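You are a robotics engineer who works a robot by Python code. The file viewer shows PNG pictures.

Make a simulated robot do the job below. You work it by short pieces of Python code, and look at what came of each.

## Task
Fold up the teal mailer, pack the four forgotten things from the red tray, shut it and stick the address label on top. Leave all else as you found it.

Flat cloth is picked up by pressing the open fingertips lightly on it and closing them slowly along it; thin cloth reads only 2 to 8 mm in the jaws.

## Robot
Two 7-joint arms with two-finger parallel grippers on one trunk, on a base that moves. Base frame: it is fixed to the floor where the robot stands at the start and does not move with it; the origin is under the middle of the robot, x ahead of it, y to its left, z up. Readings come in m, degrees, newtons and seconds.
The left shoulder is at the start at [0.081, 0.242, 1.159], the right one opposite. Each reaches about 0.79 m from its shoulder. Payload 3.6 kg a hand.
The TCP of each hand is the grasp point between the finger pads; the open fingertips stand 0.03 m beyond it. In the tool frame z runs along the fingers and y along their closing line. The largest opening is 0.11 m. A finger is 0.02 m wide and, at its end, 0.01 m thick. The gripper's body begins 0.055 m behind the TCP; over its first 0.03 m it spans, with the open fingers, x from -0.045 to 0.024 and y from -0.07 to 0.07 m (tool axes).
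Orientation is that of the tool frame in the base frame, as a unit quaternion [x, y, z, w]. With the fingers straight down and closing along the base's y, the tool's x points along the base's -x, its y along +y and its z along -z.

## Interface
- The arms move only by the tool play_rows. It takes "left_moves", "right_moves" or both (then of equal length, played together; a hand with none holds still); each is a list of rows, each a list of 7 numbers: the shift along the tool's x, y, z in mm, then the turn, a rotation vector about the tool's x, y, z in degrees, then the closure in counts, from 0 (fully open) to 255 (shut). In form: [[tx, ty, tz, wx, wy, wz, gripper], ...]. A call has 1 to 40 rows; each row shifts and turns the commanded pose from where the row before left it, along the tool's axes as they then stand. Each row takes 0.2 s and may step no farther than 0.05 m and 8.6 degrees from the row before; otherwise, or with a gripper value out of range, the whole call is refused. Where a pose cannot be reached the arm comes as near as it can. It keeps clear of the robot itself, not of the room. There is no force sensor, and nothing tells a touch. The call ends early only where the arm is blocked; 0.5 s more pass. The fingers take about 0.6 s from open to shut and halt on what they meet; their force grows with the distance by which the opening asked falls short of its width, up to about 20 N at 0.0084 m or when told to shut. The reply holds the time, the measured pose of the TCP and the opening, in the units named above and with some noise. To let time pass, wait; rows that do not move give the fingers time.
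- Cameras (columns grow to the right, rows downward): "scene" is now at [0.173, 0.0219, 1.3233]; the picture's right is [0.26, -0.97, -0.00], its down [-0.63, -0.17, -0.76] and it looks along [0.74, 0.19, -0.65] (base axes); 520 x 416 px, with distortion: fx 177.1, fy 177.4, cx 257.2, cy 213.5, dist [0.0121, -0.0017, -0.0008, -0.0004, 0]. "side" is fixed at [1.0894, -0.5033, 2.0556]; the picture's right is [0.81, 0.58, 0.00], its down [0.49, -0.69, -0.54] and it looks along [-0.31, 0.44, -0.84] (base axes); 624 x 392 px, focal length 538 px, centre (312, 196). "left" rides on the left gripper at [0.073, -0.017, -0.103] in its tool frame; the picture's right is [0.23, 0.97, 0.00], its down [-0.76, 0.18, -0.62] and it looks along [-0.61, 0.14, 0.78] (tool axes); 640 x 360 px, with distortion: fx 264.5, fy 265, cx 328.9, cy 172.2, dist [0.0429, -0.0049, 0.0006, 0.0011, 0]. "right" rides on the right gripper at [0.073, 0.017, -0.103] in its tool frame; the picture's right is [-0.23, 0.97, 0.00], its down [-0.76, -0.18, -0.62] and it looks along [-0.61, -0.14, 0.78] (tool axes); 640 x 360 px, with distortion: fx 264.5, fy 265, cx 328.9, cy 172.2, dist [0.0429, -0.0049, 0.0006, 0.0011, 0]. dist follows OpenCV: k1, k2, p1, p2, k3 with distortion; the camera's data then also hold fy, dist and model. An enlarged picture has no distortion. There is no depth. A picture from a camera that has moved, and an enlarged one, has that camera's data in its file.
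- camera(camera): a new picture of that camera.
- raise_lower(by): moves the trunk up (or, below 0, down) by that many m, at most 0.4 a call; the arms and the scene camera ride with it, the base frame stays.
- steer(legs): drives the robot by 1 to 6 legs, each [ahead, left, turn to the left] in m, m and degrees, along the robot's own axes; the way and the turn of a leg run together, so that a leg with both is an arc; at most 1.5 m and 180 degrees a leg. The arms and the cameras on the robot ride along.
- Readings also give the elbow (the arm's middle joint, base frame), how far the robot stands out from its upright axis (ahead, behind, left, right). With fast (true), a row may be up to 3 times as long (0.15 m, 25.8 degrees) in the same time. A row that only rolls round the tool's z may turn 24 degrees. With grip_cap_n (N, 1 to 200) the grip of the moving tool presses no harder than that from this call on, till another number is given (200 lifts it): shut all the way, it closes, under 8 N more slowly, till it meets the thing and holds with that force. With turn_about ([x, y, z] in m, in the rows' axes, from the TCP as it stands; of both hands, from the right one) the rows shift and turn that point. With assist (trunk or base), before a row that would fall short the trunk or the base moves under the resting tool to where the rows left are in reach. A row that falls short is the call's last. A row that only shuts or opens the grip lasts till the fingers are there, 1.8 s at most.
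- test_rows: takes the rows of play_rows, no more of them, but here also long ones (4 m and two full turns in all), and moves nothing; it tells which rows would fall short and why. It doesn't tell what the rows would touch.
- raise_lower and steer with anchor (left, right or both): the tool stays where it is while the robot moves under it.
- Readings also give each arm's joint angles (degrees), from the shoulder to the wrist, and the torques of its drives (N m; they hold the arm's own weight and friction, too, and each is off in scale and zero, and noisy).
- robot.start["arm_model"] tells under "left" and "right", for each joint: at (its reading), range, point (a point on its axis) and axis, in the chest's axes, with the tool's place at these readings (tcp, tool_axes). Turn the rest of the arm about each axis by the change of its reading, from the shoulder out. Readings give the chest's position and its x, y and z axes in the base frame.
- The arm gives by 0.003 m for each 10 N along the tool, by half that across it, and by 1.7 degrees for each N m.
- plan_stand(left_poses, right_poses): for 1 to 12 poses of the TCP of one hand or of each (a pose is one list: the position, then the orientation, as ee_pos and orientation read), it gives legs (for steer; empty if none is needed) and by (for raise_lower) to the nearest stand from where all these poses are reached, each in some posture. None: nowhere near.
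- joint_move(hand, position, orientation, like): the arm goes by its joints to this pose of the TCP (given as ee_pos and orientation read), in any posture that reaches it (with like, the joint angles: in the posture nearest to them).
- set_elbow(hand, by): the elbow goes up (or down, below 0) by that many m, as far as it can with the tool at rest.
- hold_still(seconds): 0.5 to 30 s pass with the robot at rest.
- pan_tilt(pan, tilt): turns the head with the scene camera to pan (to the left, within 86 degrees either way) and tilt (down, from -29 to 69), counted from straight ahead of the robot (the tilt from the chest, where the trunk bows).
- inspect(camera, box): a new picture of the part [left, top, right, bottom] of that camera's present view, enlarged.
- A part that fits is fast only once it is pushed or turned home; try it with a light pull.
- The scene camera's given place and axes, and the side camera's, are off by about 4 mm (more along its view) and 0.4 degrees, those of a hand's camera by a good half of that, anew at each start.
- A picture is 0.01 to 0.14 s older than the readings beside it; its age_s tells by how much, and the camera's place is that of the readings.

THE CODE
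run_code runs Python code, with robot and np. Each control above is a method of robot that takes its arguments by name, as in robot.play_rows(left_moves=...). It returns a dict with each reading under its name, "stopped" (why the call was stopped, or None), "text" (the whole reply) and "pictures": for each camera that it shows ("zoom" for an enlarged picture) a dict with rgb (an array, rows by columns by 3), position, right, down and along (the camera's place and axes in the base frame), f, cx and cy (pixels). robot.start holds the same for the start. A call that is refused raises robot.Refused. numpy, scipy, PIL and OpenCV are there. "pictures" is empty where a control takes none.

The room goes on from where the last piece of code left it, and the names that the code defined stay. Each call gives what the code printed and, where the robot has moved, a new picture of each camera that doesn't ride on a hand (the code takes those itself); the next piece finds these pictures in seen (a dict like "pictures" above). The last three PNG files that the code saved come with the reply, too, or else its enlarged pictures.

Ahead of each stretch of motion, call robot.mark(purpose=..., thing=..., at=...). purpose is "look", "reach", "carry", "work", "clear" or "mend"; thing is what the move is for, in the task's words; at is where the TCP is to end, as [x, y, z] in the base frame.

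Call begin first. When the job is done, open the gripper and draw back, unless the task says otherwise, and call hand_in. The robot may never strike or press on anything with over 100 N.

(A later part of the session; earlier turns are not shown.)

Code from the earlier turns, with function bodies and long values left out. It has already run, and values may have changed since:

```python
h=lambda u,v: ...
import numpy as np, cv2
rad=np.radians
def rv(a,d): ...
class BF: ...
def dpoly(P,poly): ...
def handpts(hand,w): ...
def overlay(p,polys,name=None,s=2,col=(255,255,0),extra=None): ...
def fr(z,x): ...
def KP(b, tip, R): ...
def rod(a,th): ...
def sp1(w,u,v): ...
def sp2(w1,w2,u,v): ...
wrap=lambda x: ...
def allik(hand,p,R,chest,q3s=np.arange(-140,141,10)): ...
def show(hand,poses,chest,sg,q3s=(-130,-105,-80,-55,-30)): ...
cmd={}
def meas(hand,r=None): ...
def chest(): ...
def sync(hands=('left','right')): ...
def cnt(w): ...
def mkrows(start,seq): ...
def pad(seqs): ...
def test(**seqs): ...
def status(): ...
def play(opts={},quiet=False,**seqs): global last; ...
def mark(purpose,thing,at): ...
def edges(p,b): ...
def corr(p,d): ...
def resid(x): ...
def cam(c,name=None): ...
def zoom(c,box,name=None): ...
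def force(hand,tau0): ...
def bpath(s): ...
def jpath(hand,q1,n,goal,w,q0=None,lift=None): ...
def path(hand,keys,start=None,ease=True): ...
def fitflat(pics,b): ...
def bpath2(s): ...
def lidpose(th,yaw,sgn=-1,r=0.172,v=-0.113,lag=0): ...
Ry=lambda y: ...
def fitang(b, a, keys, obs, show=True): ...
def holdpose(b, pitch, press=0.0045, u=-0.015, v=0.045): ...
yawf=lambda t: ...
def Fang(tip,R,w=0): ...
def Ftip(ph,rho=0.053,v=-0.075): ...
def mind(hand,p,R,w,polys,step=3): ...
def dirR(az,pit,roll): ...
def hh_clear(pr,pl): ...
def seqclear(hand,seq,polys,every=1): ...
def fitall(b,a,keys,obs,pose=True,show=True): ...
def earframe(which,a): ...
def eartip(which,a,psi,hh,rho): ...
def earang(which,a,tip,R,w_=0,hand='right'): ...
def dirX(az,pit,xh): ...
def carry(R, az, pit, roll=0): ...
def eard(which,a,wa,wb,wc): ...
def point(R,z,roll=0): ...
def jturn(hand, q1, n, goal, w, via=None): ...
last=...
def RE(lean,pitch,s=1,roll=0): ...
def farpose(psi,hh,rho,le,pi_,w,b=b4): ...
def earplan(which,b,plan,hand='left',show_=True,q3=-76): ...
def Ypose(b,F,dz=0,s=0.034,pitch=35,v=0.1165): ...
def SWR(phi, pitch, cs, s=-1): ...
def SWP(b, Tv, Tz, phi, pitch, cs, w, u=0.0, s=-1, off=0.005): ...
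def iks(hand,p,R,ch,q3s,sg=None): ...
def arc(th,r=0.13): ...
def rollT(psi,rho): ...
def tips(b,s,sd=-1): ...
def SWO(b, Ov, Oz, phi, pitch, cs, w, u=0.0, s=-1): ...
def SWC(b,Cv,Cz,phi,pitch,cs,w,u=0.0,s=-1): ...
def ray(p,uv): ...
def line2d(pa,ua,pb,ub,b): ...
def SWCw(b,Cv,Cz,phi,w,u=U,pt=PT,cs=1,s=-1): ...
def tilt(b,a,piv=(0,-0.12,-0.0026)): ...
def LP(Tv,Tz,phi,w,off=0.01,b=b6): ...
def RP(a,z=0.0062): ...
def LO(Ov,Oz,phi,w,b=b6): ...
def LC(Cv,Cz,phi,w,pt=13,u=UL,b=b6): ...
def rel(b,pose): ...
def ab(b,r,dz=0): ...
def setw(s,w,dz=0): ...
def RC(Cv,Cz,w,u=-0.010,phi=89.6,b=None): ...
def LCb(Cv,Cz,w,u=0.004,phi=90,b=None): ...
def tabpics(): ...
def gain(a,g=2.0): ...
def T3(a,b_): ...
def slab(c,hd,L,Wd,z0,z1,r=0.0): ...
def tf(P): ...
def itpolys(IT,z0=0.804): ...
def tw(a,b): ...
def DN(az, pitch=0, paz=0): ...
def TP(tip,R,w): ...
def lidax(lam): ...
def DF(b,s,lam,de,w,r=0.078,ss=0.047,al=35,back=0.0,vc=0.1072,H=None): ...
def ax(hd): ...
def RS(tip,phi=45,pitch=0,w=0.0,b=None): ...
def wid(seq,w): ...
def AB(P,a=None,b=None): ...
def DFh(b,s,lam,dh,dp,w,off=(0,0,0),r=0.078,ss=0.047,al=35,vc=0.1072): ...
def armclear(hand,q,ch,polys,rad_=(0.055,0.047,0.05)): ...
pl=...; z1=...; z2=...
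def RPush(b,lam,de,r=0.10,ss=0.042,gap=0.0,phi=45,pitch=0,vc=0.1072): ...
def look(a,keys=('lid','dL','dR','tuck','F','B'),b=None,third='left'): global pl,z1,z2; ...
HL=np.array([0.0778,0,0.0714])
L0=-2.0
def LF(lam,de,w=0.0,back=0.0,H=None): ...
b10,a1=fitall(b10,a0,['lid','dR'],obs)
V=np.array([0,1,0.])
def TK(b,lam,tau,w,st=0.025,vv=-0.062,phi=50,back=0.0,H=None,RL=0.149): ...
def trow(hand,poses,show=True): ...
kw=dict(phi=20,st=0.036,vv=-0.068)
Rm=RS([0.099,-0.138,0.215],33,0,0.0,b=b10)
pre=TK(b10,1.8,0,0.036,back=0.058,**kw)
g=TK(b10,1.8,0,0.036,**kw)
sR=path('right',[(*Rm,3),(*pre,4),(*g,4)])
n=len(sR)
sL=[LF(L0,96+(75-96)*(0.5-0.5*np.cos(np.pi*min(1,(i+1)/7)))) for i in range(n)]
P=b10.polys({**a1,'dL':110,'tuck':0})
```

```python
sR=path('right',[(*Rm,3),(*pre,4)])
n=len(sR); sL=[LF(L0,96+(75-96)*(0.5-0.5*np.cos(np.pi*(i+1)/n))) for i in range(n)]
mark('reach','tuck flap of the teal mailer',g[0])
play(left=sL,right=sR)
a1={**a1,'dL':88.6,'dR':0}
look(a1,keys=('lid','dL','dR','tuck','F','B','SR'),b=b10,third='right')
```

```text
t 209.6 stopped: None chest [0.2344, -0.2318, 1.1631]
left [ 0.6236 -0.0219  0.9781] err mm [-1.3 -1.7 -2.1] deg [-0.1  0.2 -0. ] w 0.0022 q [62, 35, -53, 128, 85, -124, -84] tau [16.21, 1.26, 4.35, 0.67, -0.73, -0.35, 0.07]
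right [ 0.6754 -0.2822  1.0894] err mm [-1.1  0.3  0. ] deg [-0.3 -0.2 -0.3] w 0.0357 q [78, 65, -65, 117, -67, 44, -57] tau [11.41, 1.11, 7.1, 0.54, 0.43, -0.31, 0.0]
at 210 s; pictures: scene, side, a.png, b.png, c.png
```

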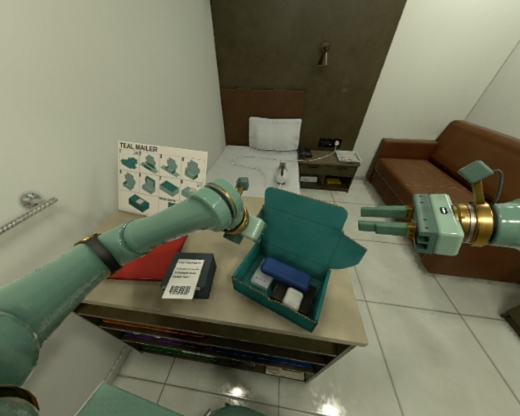

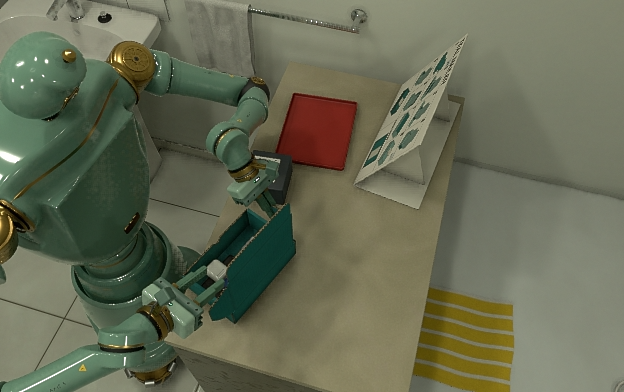

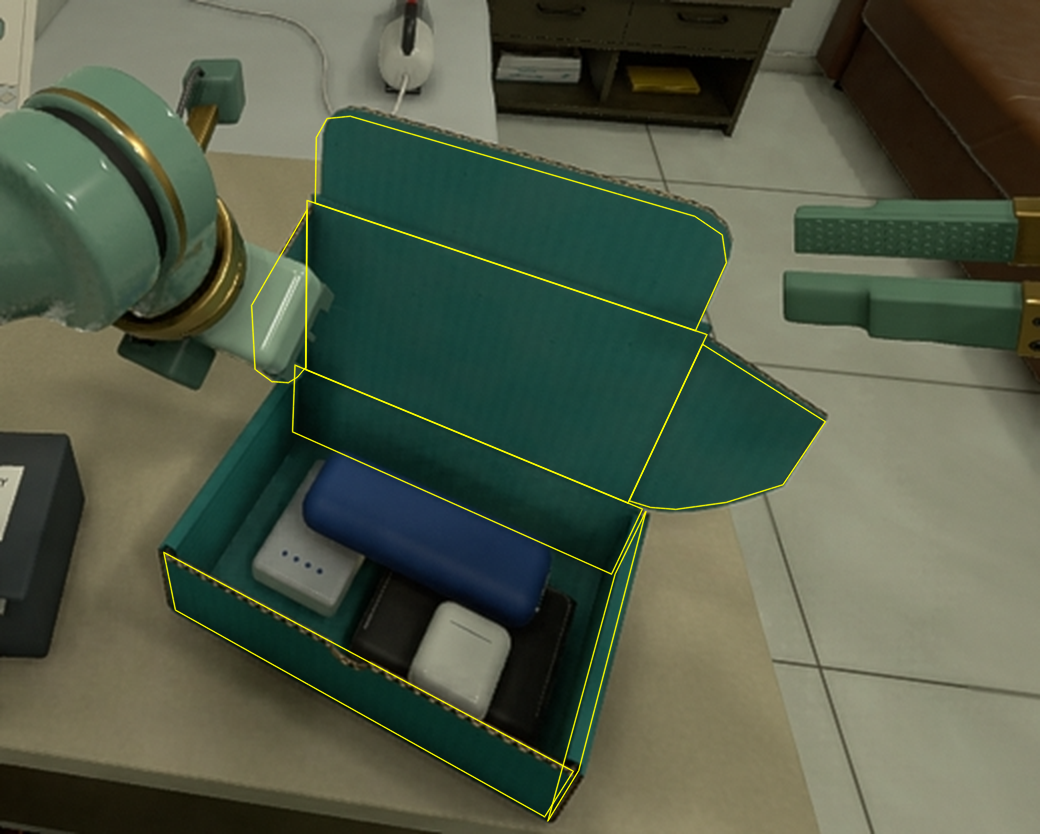

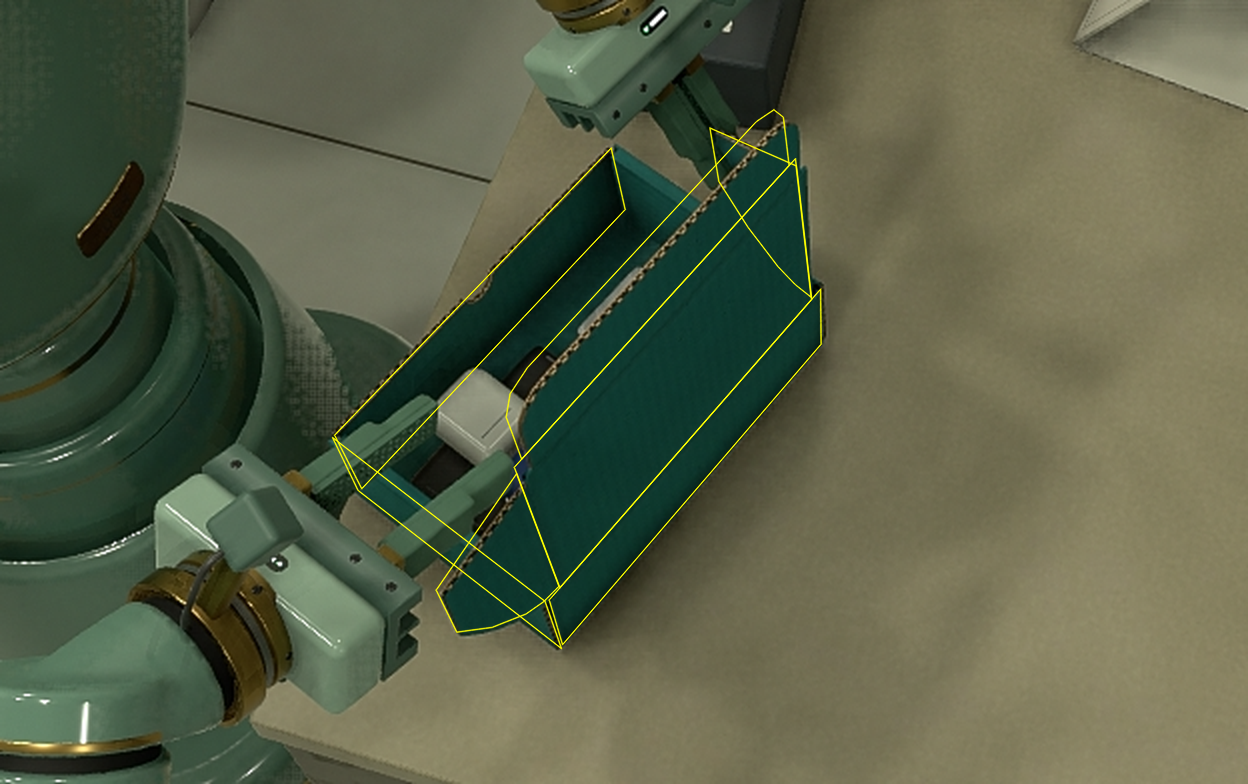

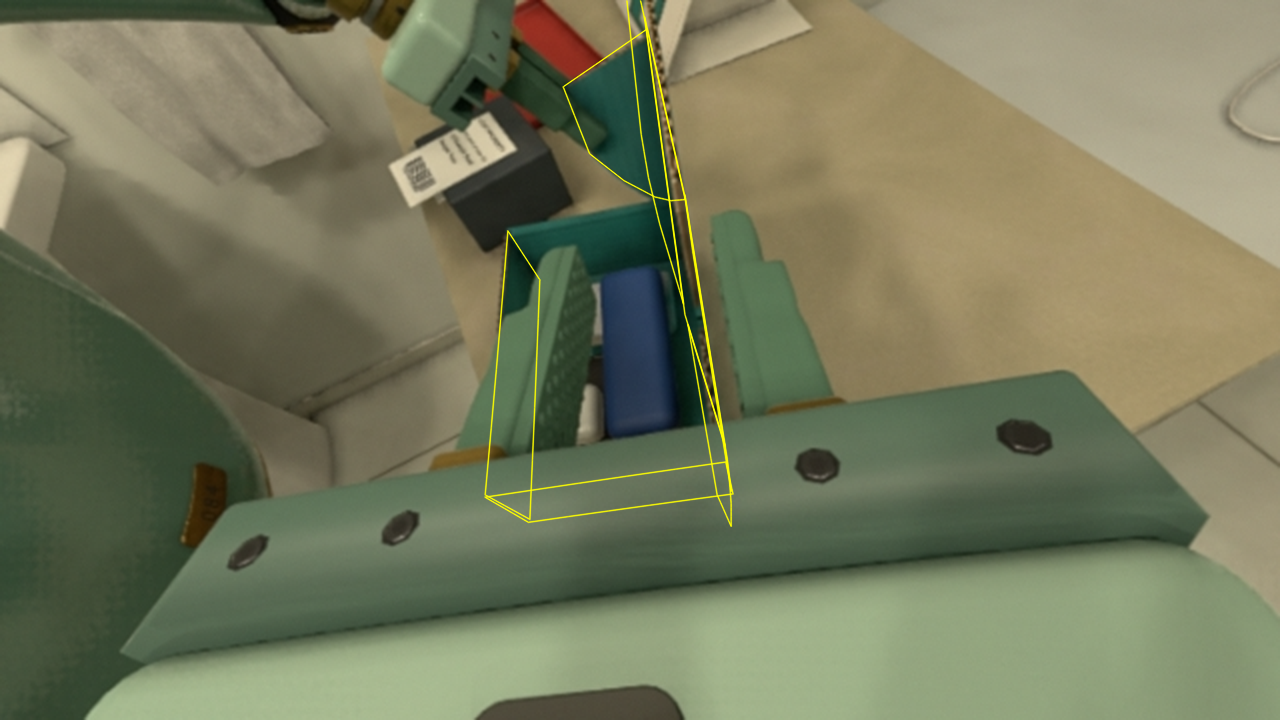

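```python
obs=[(z1,'F',2,h(164,552)),(z1,'F',3,h(578,771)),(z1,'F',0,h(552,821)),(z1,'SR',2,h(646,512)),(z1,'dR',5,h(827,416)),(z1,'dR',4,h(784,487)),(z1,'lid',3,h(712,326)),(z1,'lid',2,h(309,197)),(z2,'SR',3,h(332,438)),(z2,'SL',1,h(826,338)),(z2,'lid',2,h(805,167)),(z2,'dR',5,h(440,594)),(z2,'dR',4,h(459,634)),(z2,'F',2,h(612,149)),(pl,'F',2,h(507,232)),(pl,'dL',5,h(563,86))]
b10,a1=fitall(b10,a1,['lid','dR','dL'],obs)
zz=zoom('right',(280,0,440,230)); P=b10.polys(a1)
overlay(zz,{k:P[k] for k in('lid','tuck','dR')},'a.png'); overlay(z1,{k:P[k] for k in('lid','tuck','dR','F')},'b.png')
```

```text
[ 0.6097 -0.1307 -1.3538] {'lid': 1.4, 'dR': 2.3, 'dL': 91.3} res mm [ 0.6  2.1 -1.   0.6 -3.  -2.4  0.5 -0.6 -0.2  1.2 -0.  -2.1 -1.5  0.6
  1.6 -0.5 -0.3  1.2 -1.9  2.5 -1.9 -2.  -0.   0.  -0.9 -0.2 -2.2 -0.1
 -0.3  0.3  3.4 -0.2]
at 210 s; pictures: a.png, b.png
```

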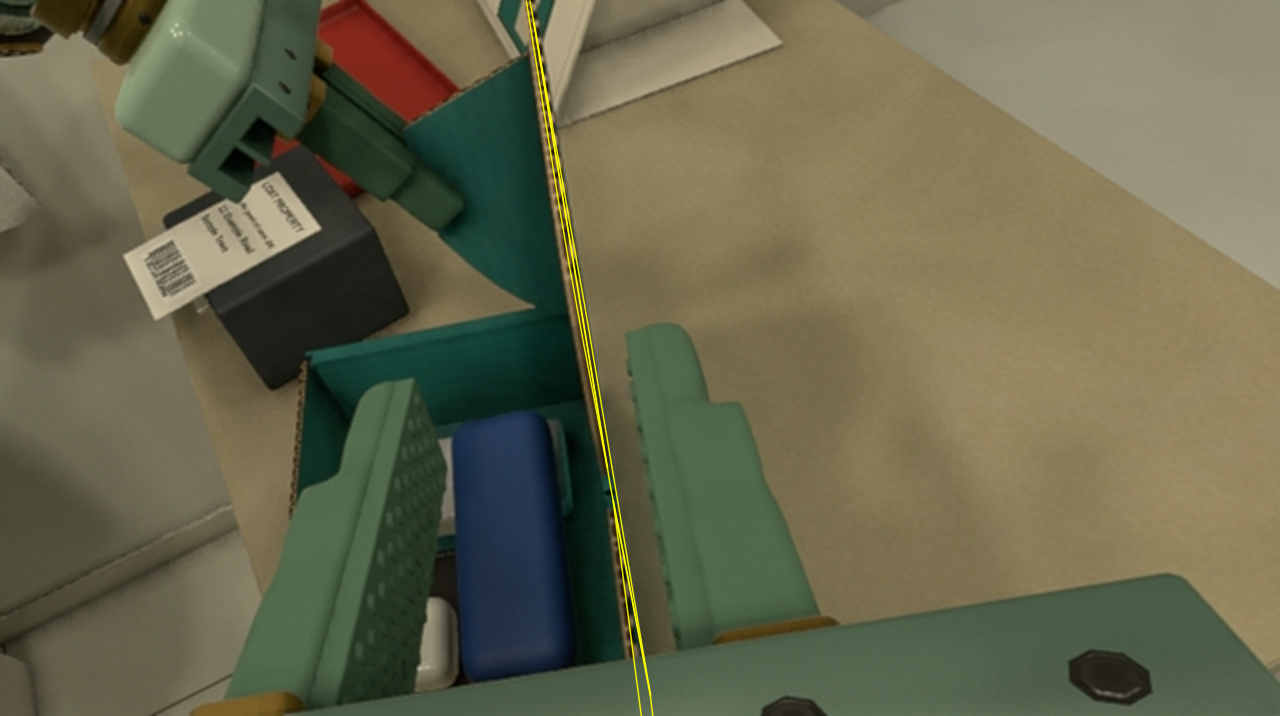

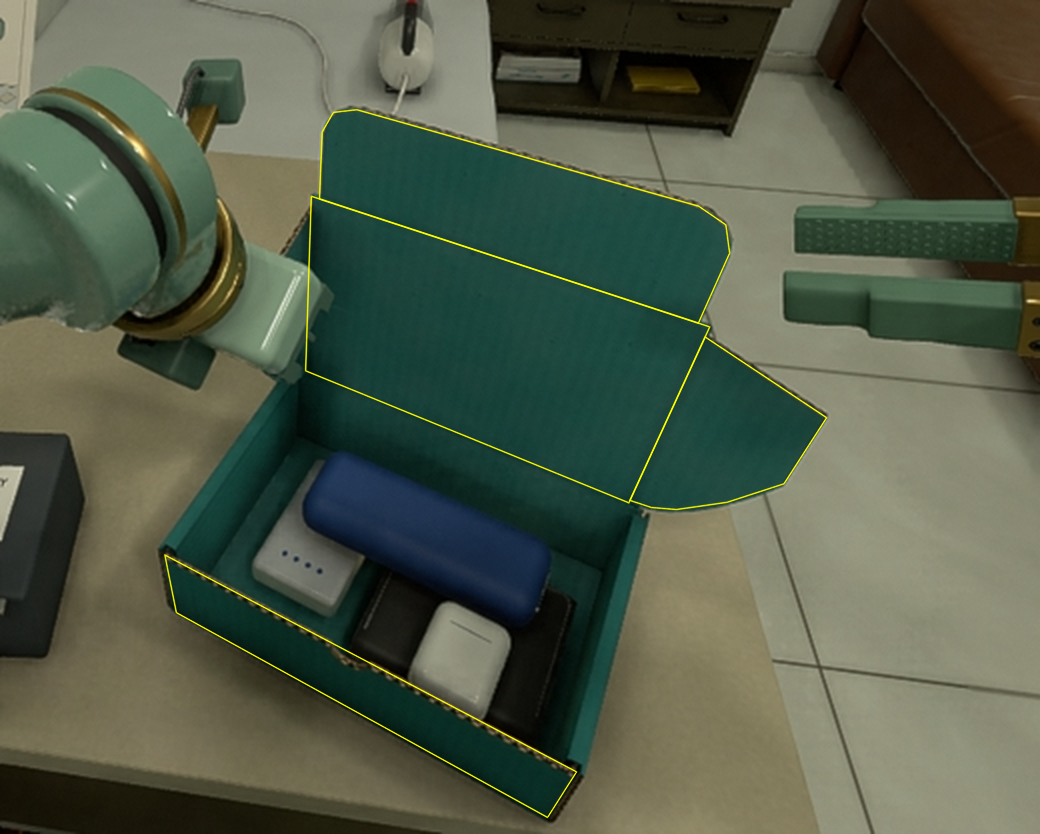

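```python
LM=-0.3
g=TK(b10,LM,0,0.026,**kw)
sR=path('right',[(*TK(b10,LM,0,0.036,back=0.03,**kw),2),(*g,2)])+[TK(b10,LM,0,0.0,**kw)]
mark('reach','tuck flap of the teal mailer',g[0])
play(right=sR)
print(last['right_gripper_width'])
if 0.0012<last['right_gripper_width']<0.005:
    sF=path('right',[(*TK(b10,LM,t,0.0,**kw),1) for t in (5,12.5,20.5,28.5,36.5,44.5,52.5,60.5,68.5,76.5,84.5,92.5,100,106)],ease=False)
    if test(right=sF):
        mark('work','tuck flap of the teal mailer',sF[-1][0]); play(right=sF)
a1={**a1,'tuck':106}
look(a1,keys=('lid','dL','dR','tuck','F','B','SR'),b=b10,third='right')
```

```text
t 211.3 stopped: None chest [0.2346, -0.2318, 1.1631]
left [ 0.6235 -0.0221  0.978 ] err mm [-1.4 -1.9 -2.2] deg [-0.1  0.2 -0. ] w 0.0022 q [62, 35, -53, 128, 85, -124, -84] tau [16.53, 2.69, 4.7, 0.81, -0.98, -0.36, 0.04]
right [ 0.6875 -0.2307  1.0701] err mm [ 1.3 -2.   0.4] deg [ 0.  -0.2 -0.1] w 0.0023 q [80, 55, -69, 112, -73, 41, -50] tau [13.73, 0.72, 6.27, 2.2, 0.47, -0.07, 0.09]
0.0023
right_moves 14 max step 6 mm 8.0 deg
every row is in reach
t 214.5 stopped: None chest [0.2348, -0.231, 1.1613]
left [ 0.6238 -0.022   0.9776] err mm [-1.1 -1.8 -2.6] deg [-0.1 -0.  -0. ] w 0.0022 q [62, 35, -53, 128, 85, -124, -83] tau [17.12, 1.82, 5.07, 1.07, -0.93, -0.23, 0.0]
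right [ 0.6404 -0.2276  1.0092] err mm [-1.   0.  -1.7] deg [-0.   0.2 -0.4] w 0.0025 q [34, 52, -49, 127, -165, 3, -69] tau [9.59, 2.14, 5.04, 5.56, -0.27, -1.09, -0.12]
at 215 s; pictures: scene, side, a.png, b.png, c.png
```

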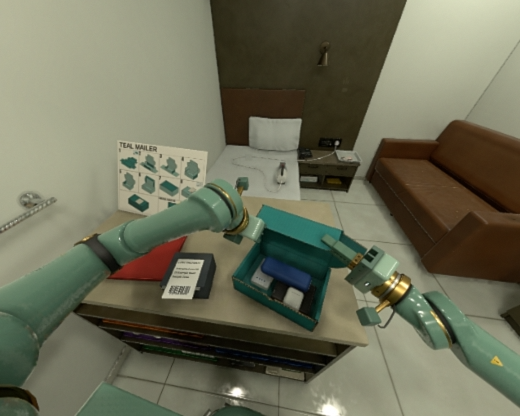

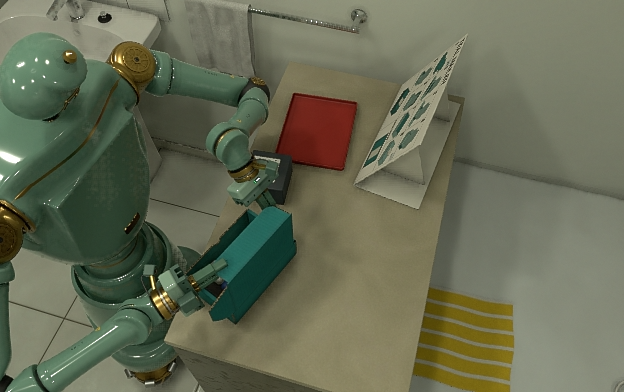

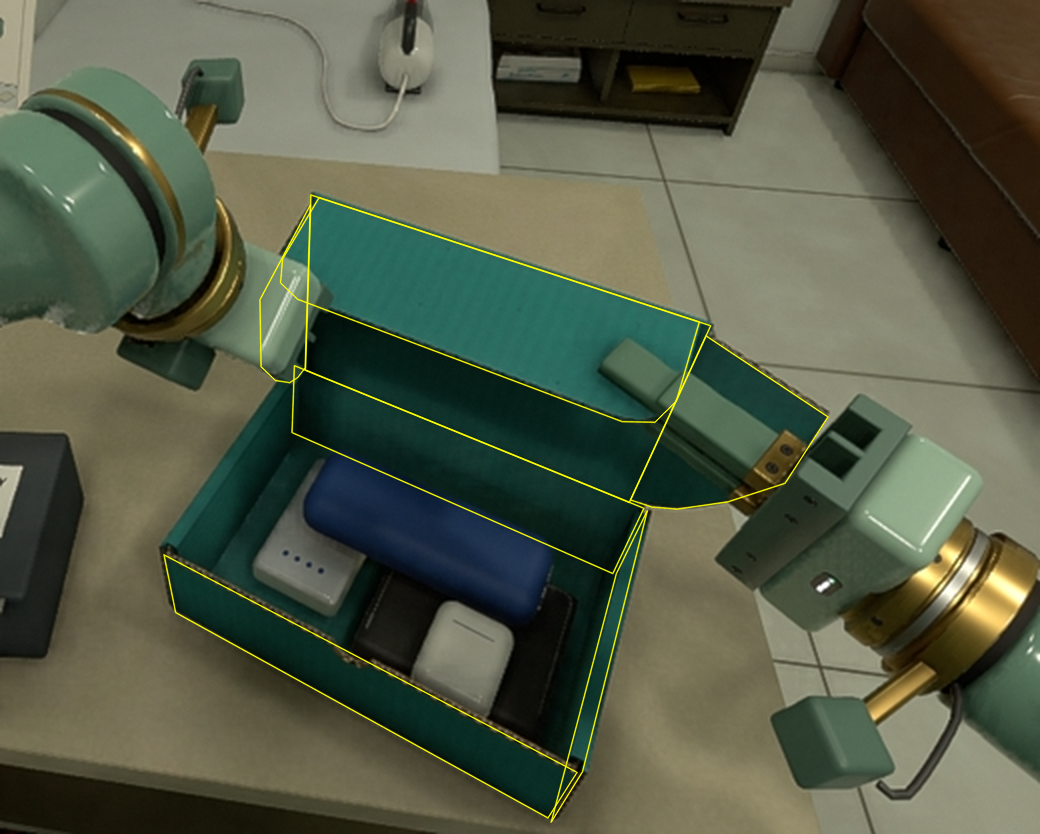

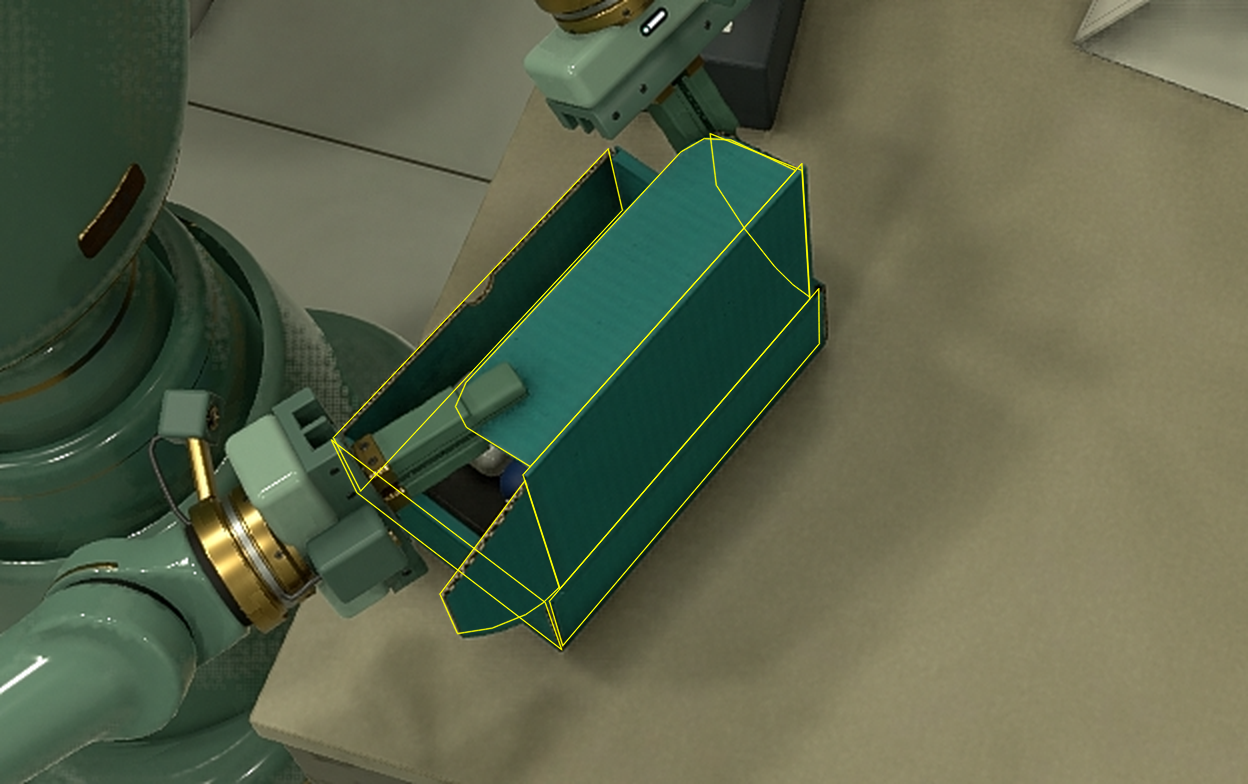

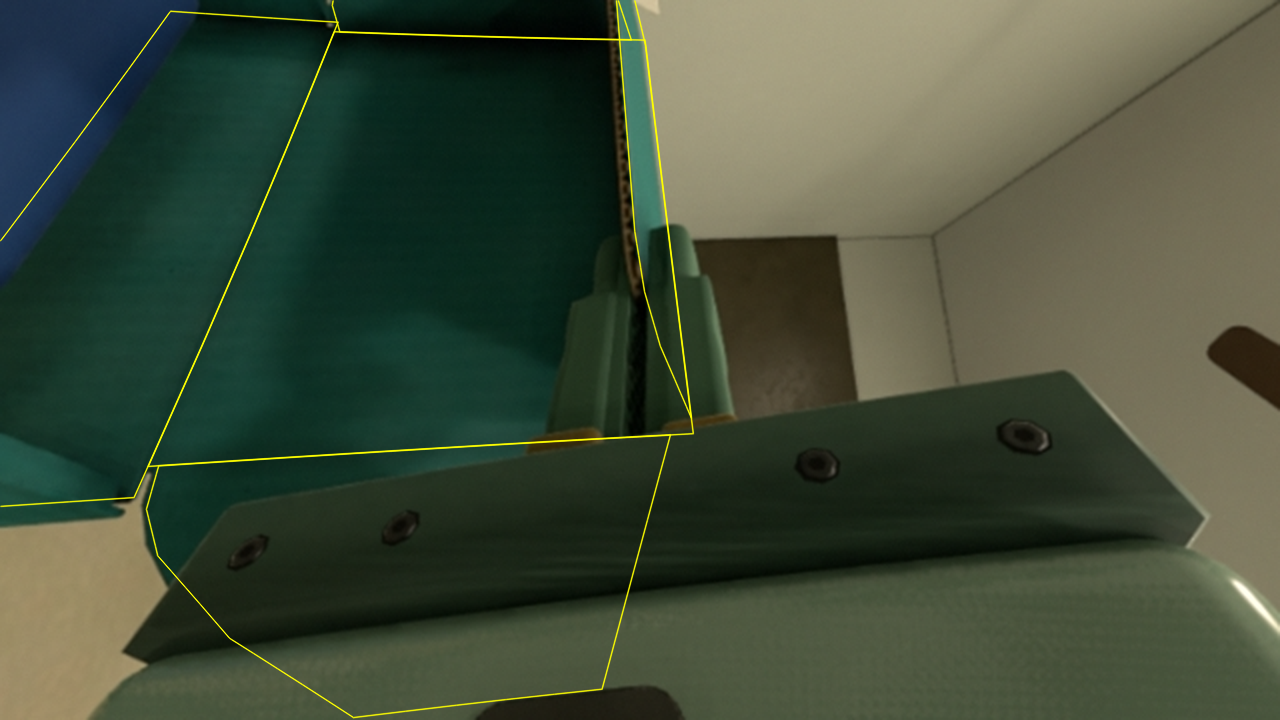

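```python
gf=DF(b10,-1,LM,2,0.024,r=0.078,ss=0.047)
keys=[(*TK(b10,LM,72,0.0,**kw),5),(*TK(b10,LM,58,0.018,back=0.012,**kw),2),(*TK(b10,LM,42,0.028,back=0.07,**kw),3),(*DF(b10,-1,LM,2,0.034,back=0.062),7),(*DF(b10,-1,LM,2,0.034,back=0.028),2)]
sR=path('right',keys)
P=b10.polys({**a1,'tuck':54}); seqclear('right',sR,{k:P[k] for k in('dR','lid','tuck','SR')})
print([round(s[2],3) for s in sR])
print(test(right=sR+[gf]+[DF(b10,-1,LM,d,0) for d in range(8,76,8)]))
```

```text
0:tuck.14/dR.16 1:tuck.10/dR.18 2:tuck.6/dR.22 3:tuck.1/dR.26 4:tuck.0/dR.30 5:tuck.0/dR.35 6:tuck.4/dR.42 7:tuck.6/dR.55 8:tuck.19/dR.75 9:tuck.36/dR.90 10:tuck.44/dR.100 11:tuck.49/dR.109 12:dR.54/dR.115 13:dR.48/dR.120 14:dR.42/dR.122 15:dR.37/dR.120 16:dR.34/dR.118 17:dR.30/dR.115 18:dR.25/dR.109 19:dR.17/dR.91 20:dR.16/dR.75
[0.0, 0.0, 0.0, 0.0, 0.0, np.float64(0.009), 0.018, 0.018, 0.028, 0.028, 0.028, 0.028, 0.028, 0.028, 0.028, 0.034, 0.034, 0.034, 0.034, 0.034, 0.034]
right_moves 31 max step 28 mm 8.1 deg
every row is in reach
True
at 215 s; pictures: scene, side
```

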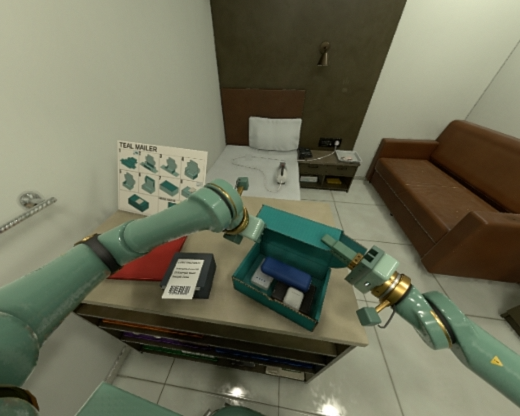

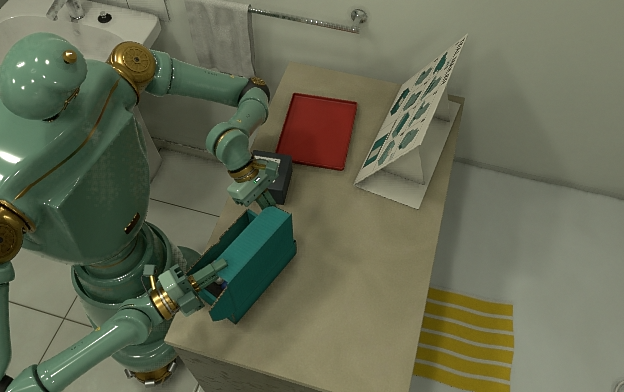

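```python
kf=dict(r=0.092,ss=0.040,al=40)
gf=DF(b10,-1,LM,2,0.03,**kf)
k1=[(*TK(b10,LM,94,0.0,**kw),2),(*TK(b10,LM,72,0.016,**kw),3),(*TK(b10,LM,58,0.024,back=0.010,**kw),2),(*TK(b10,LM,42,0.03,back=0.068,**kw),3),(*DF(b10,-1,LM,2,0.034,back=0.062,**kf),6),(*gf,3)]
sR=path('right',k1)
seqclear('right',sR,{k:P[k] for k in('dR','lid','tuck','SR')})
if test(right=sR+[DF(b10,-1,LM,d,0,**kf) for d in range(8,76,8)]):
    mark('reach','right dust flap of the teal mailer',gf[0]); play(right=sR)
a1={**a1,'tuck':54}
look(a1,keys=('lid','dL','dR','tuck','F','B','SR'),b=b10,third='right')
```

```text
0:tuck.14/dR.17 1:tuck.10/dR.21 2:tuck.4/dR.23 3:tuck.0/dR.26 4:tuck.0/dR.30 5:tuck.0/dR.34 6:tuck.7/dR.40 7:tuck.9/dR.53 8:tuck.18/dR.73 9:tuck.34/dR.88 10:tuck.42/dR.98 11:tuck.48/dR.107 12:tuck.53/dR.113 13:dR.50/dR.118 14:dR.45/dR.122 15:dR.40/dR.122 16:dR.37/dR.121 17:dR.35/dR.118 18:dR.31/dR.114 19:dR.19/dR.98 20:dR.17/dR.72 21:dR.14/dR.56
right_moves 31 max step 27 mm 8.0 deg
every row is in reach
t 219.5 stopped: None chest [0.2347, -0.231, 1.1613]
left [ 0.6239 -0.0219  0.9777] err mm [-1.  -1.7 -2.5] deg [-0.1  0.2 -0.1] w 0.0022 q [63, 35, -53, 128, 86, -124, -83] tau [16.78, 1.74, 4.7, 1.07, -0.68, -0.31, 0.08]
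right [ 0.6818 -0.2976  0.9882] err mm [-0.3  1.3 -1.2] deg [ 0.2 -0.1 -0.2] w 0.0308 q [66, 54, -52, 115, -112, 82, -46] tau [12.29, 2.9, 7.18, 1.71, 0.21, -0.33, 0.12]
at 220 s; pictures: scene, side, a.png, b.png, c.png
```

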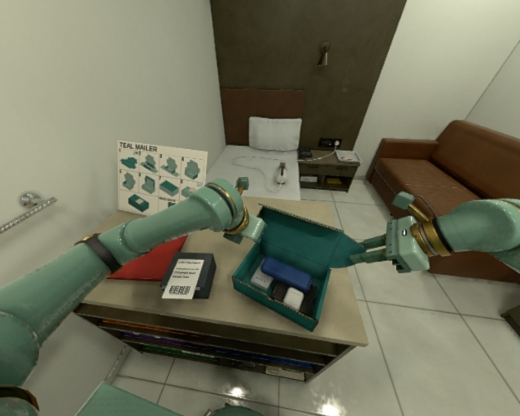

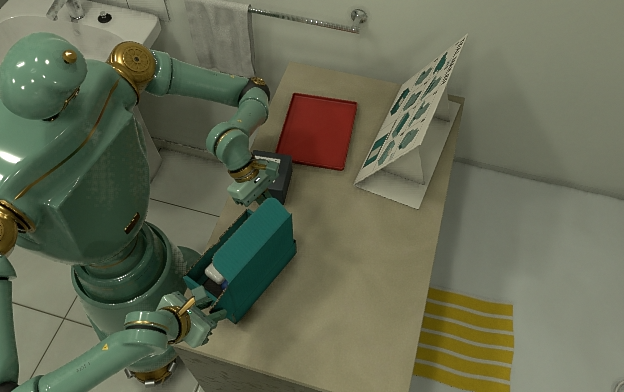

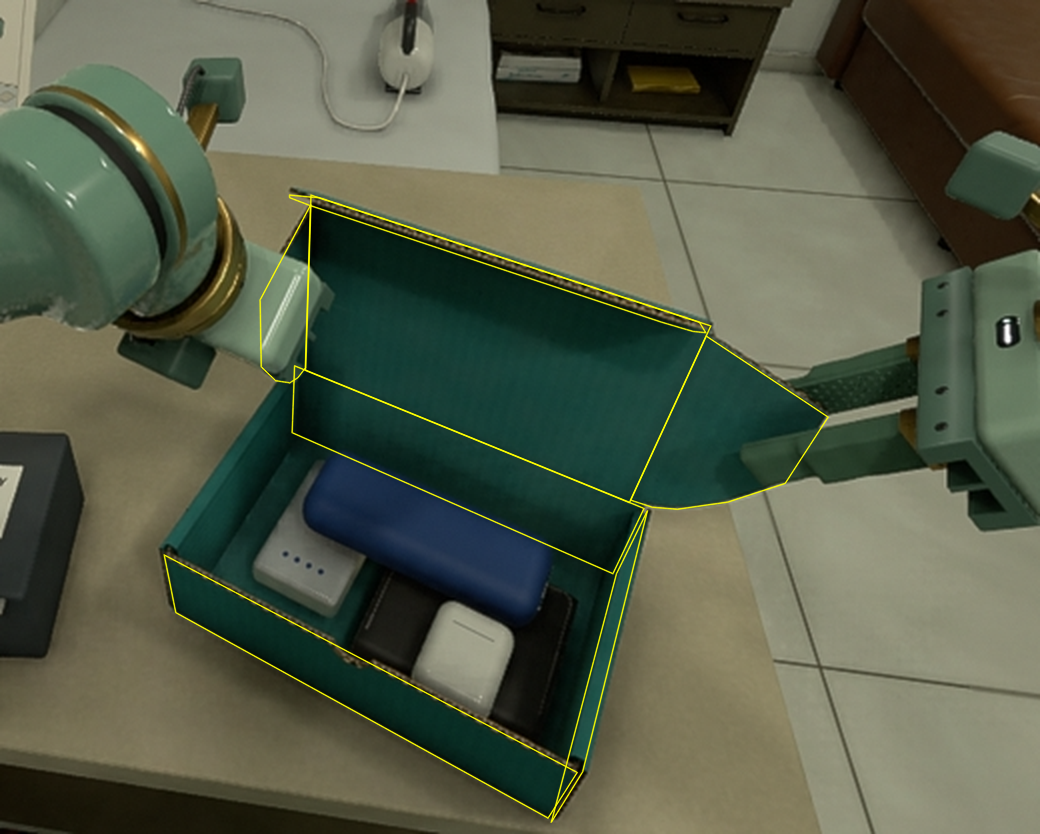

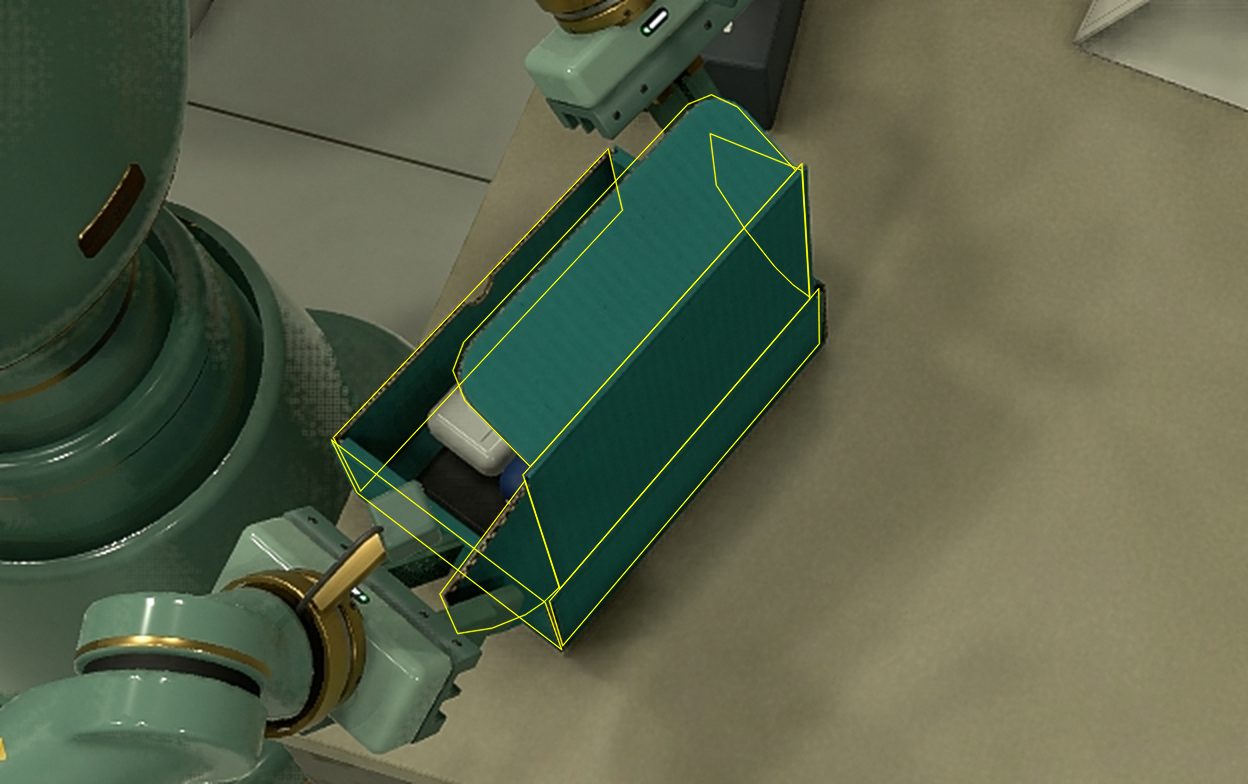

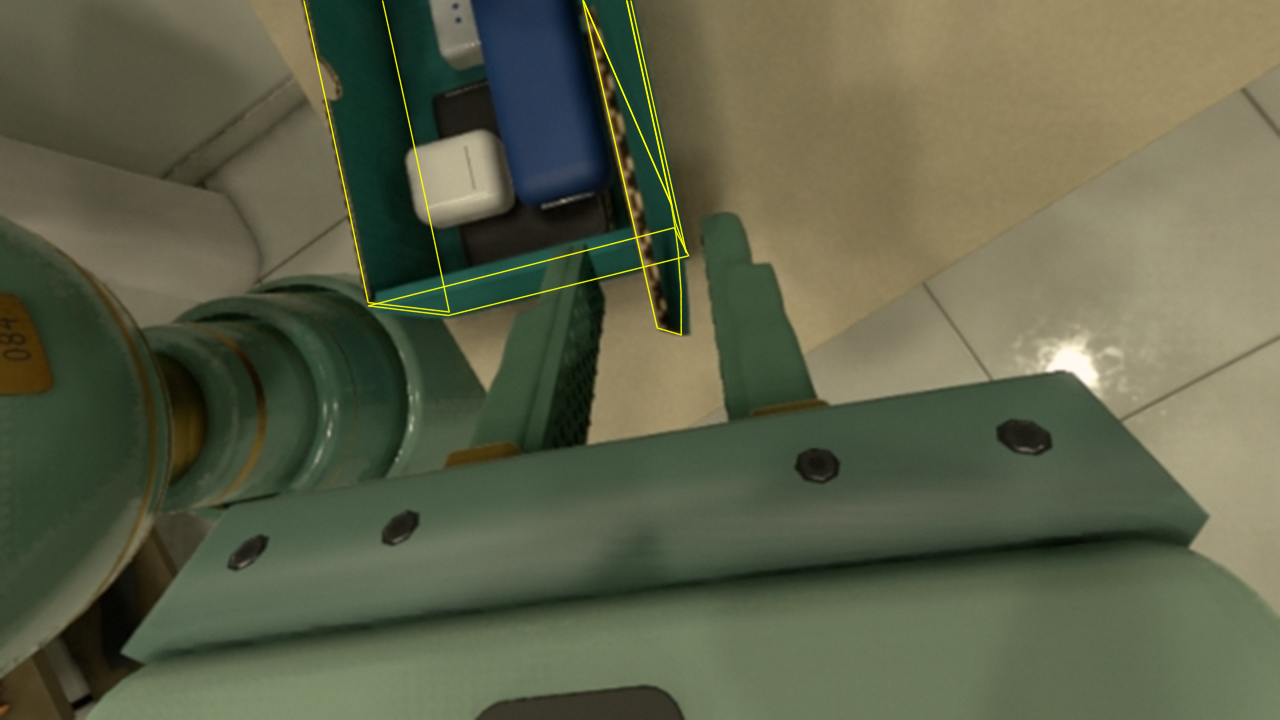

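```python
pL,RL_=meas('left'); yb=b10.R.T@RL_[:,1]; print('L flap angle',90+np.degrees(np.arctan2(yb[0],-yb[1])),yb.round(3))
def brot(b,th,piv,sh=(0,0,0)):
    C=b.p(*piv); c=C+rv([0,0,1],th)@(b.c-C)+np.array(sh); return BF(c[0],c[1],b.hd+th,b.c[2])
PIV=(0.0778,0.1072,0)
def Rcon(b,lam,dh,dp,w,lamh=0.0,r=0.098,sc=0.034,al=40,gap=0.0,H=None):
    er,en=lidax(lam); E=lambda de,en_: -np.cos(rad(de))*V+np.sin(rad(de))*en_
    erh,enh=lidax(lamh); es=E(dh,enh); R=fr(-np.cos(rad(al))*erh-np.sin(rad(al))*es,np.sin(rad(al))*erh-np.cos(rad(al))*es)
    n=np.sin(rad(dp))*V+np.cos(rad(dp))*en      # inward normal of the flap
    sg=-np.sign(R[:,1]@(np.sin(rad(dh))*V+np.cos(rad(dh))*enh))  # side of the outer finger
    rr=0.002; c=np.array([0.01-rr,sg*(w/2+rr),-rr])
    C=(HL if H is None else H)+[0,-0.1072,0]+r*er+sc*E(dp,en)-(0.0013+gap+rr)*n
    return (*KP(b,C-R@c,R),w)
TH=13.0
sm=lambda t:0.5-0.5*np.cos(np.pi*min(max(t,0),1))
N=11; sR=[];sL=[]
for i in range(1,N+1):
    t=i/N; th=TH*sm(t); de=2+(72-2)*(0.35*sm(t)+0.65*t)
    bt=brot(b10,th,PIV); sR.append(DF(bt,-1,LM,de,0.0,**kf)); sL.append(LF(L0,75+(TH+5.5)*sm(t)))
b11=brot(b10,TH,PIV); print(b11.c,b11.hd)
print('match',(Rcon(b11,LM,72,72,0.0026,lamh=LM)[0]-sR[-1][0]).round(4))
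sP=[]
for dh,dp,w in ((70,74,.009),(66,76,.017),(60,79,.025),(52,82,.033),(44,85,.039),(36,87,.042),(28,89,.042),(20,91,.042),(13,93,.042),(8,95,.042)):
    sP.append(Rcon(b11,LM,dh,dp,w,lamh=LM))
    P=b11.polys({**a1,'dR':dp,'lid':1.4}); f,bd=handpts('right',w); q=sP[-1]; fw=f@q[1].T+q[0]
    print(dh,dp,[round(dpoly(fw[s_*f[:,1]>0],P['dR']).min()*1e3) for s_ in(1,-1)],'tuck',round(dpoly(np.r_[fw,bd@q[1].T+q[0]][::2],P['tuck']).min()*1e3))
sS=[Rcon(b11,l,8,95,0.042,lamh=0) for l in np.linspace(0,46,8)[1:]]
test(right=sR+sP+sS,left=sL+[sL[-1]]*len(sP)+[LF(L0+l,93.5) for l in np.linspace(0,46,8)[1:]])
```

```text
L flap angle 88.11774958245397 [-0.033 -0.999 -0.007]
[ 0.63542997 -0.14603668  0.803     ] 11.646156729785252
match [ 0.001   0.0006 -0.0007]
70 74 [1, 6] tuck 39
66 76 [1, 11] tuck 41
60 79 [0, 15] tuck 43
52 82 [0, 19] tuck 46
44 85 [0, 21] tuck 48
36 87 [0, 21] tuck 50
28 89 [0, 19] tuck 51
20 91 [0, 17] tuck 48
13 93 [0, 17] tuck 45
8 95 [0, 17] tuck 43
right_moves 28 max step 13 mm 8.0 deg
left_moves 28 max step 14 mm 6.6 deg
every row is in reach
at 220 s; pictures: scene, side
```

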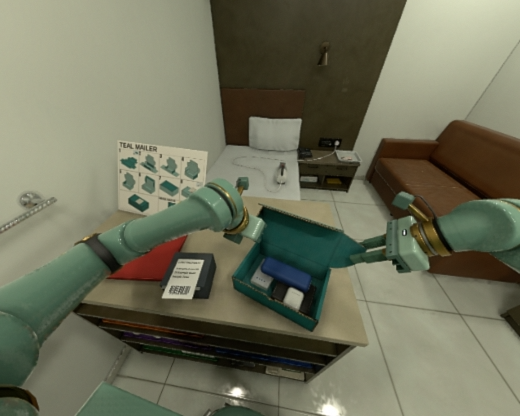

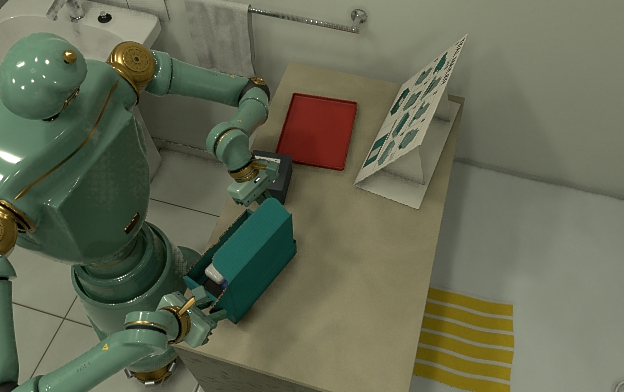

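```python
b10s=BF(*(b10.c[:2]+0.0015*b10.R[:2,0]),b10.hd,0.803)
mark('work','right dust flap of the teal mailer',sR[-1][0])
play(right=[DF(b10s,-1,LM,2,0.012,**kf),DF(b10s,-1,LM,2,0.0,**kf)],quiet=True); print(last['right_gripper_width'])
if 0.0012<last['right_gripper_width']<0.005: play(right=sR,left=sL)
a1={**a1,'dR':72,'dL':94}
look(a1,keys=('lid','dL','dR','tuck','F','B','SR'),b=b11,third='right')
```

```text
0.0026
t 223.4 stopped: None chest [0.2342, -0.2309, 1.1606]
left [ 0.6251 -0.0419  0.9781] err mm [-1.5  0.  -2.2] deg [-0.5  0.4 -0.2] w 0.0028 q [73, 28, -66, 125, 94, -141, -46] tau [17.15, 0.29, 4.23, 0.45, -0.2, -0.5, -0.03]
right [ 0.6791 -0.2648  0.9889] err mm [-3.2 -0.3 -0.8] deg [0.2 0.2 0.1] w 0.0026 q [84, 45, -77, 130, -163, 97, 36] tau [13.74, 1.62, 6.81, 0.51, -0.83, -0.05, 0.22]
at 223 s; pictures: scene, side, a.png, b.png, c.png
```

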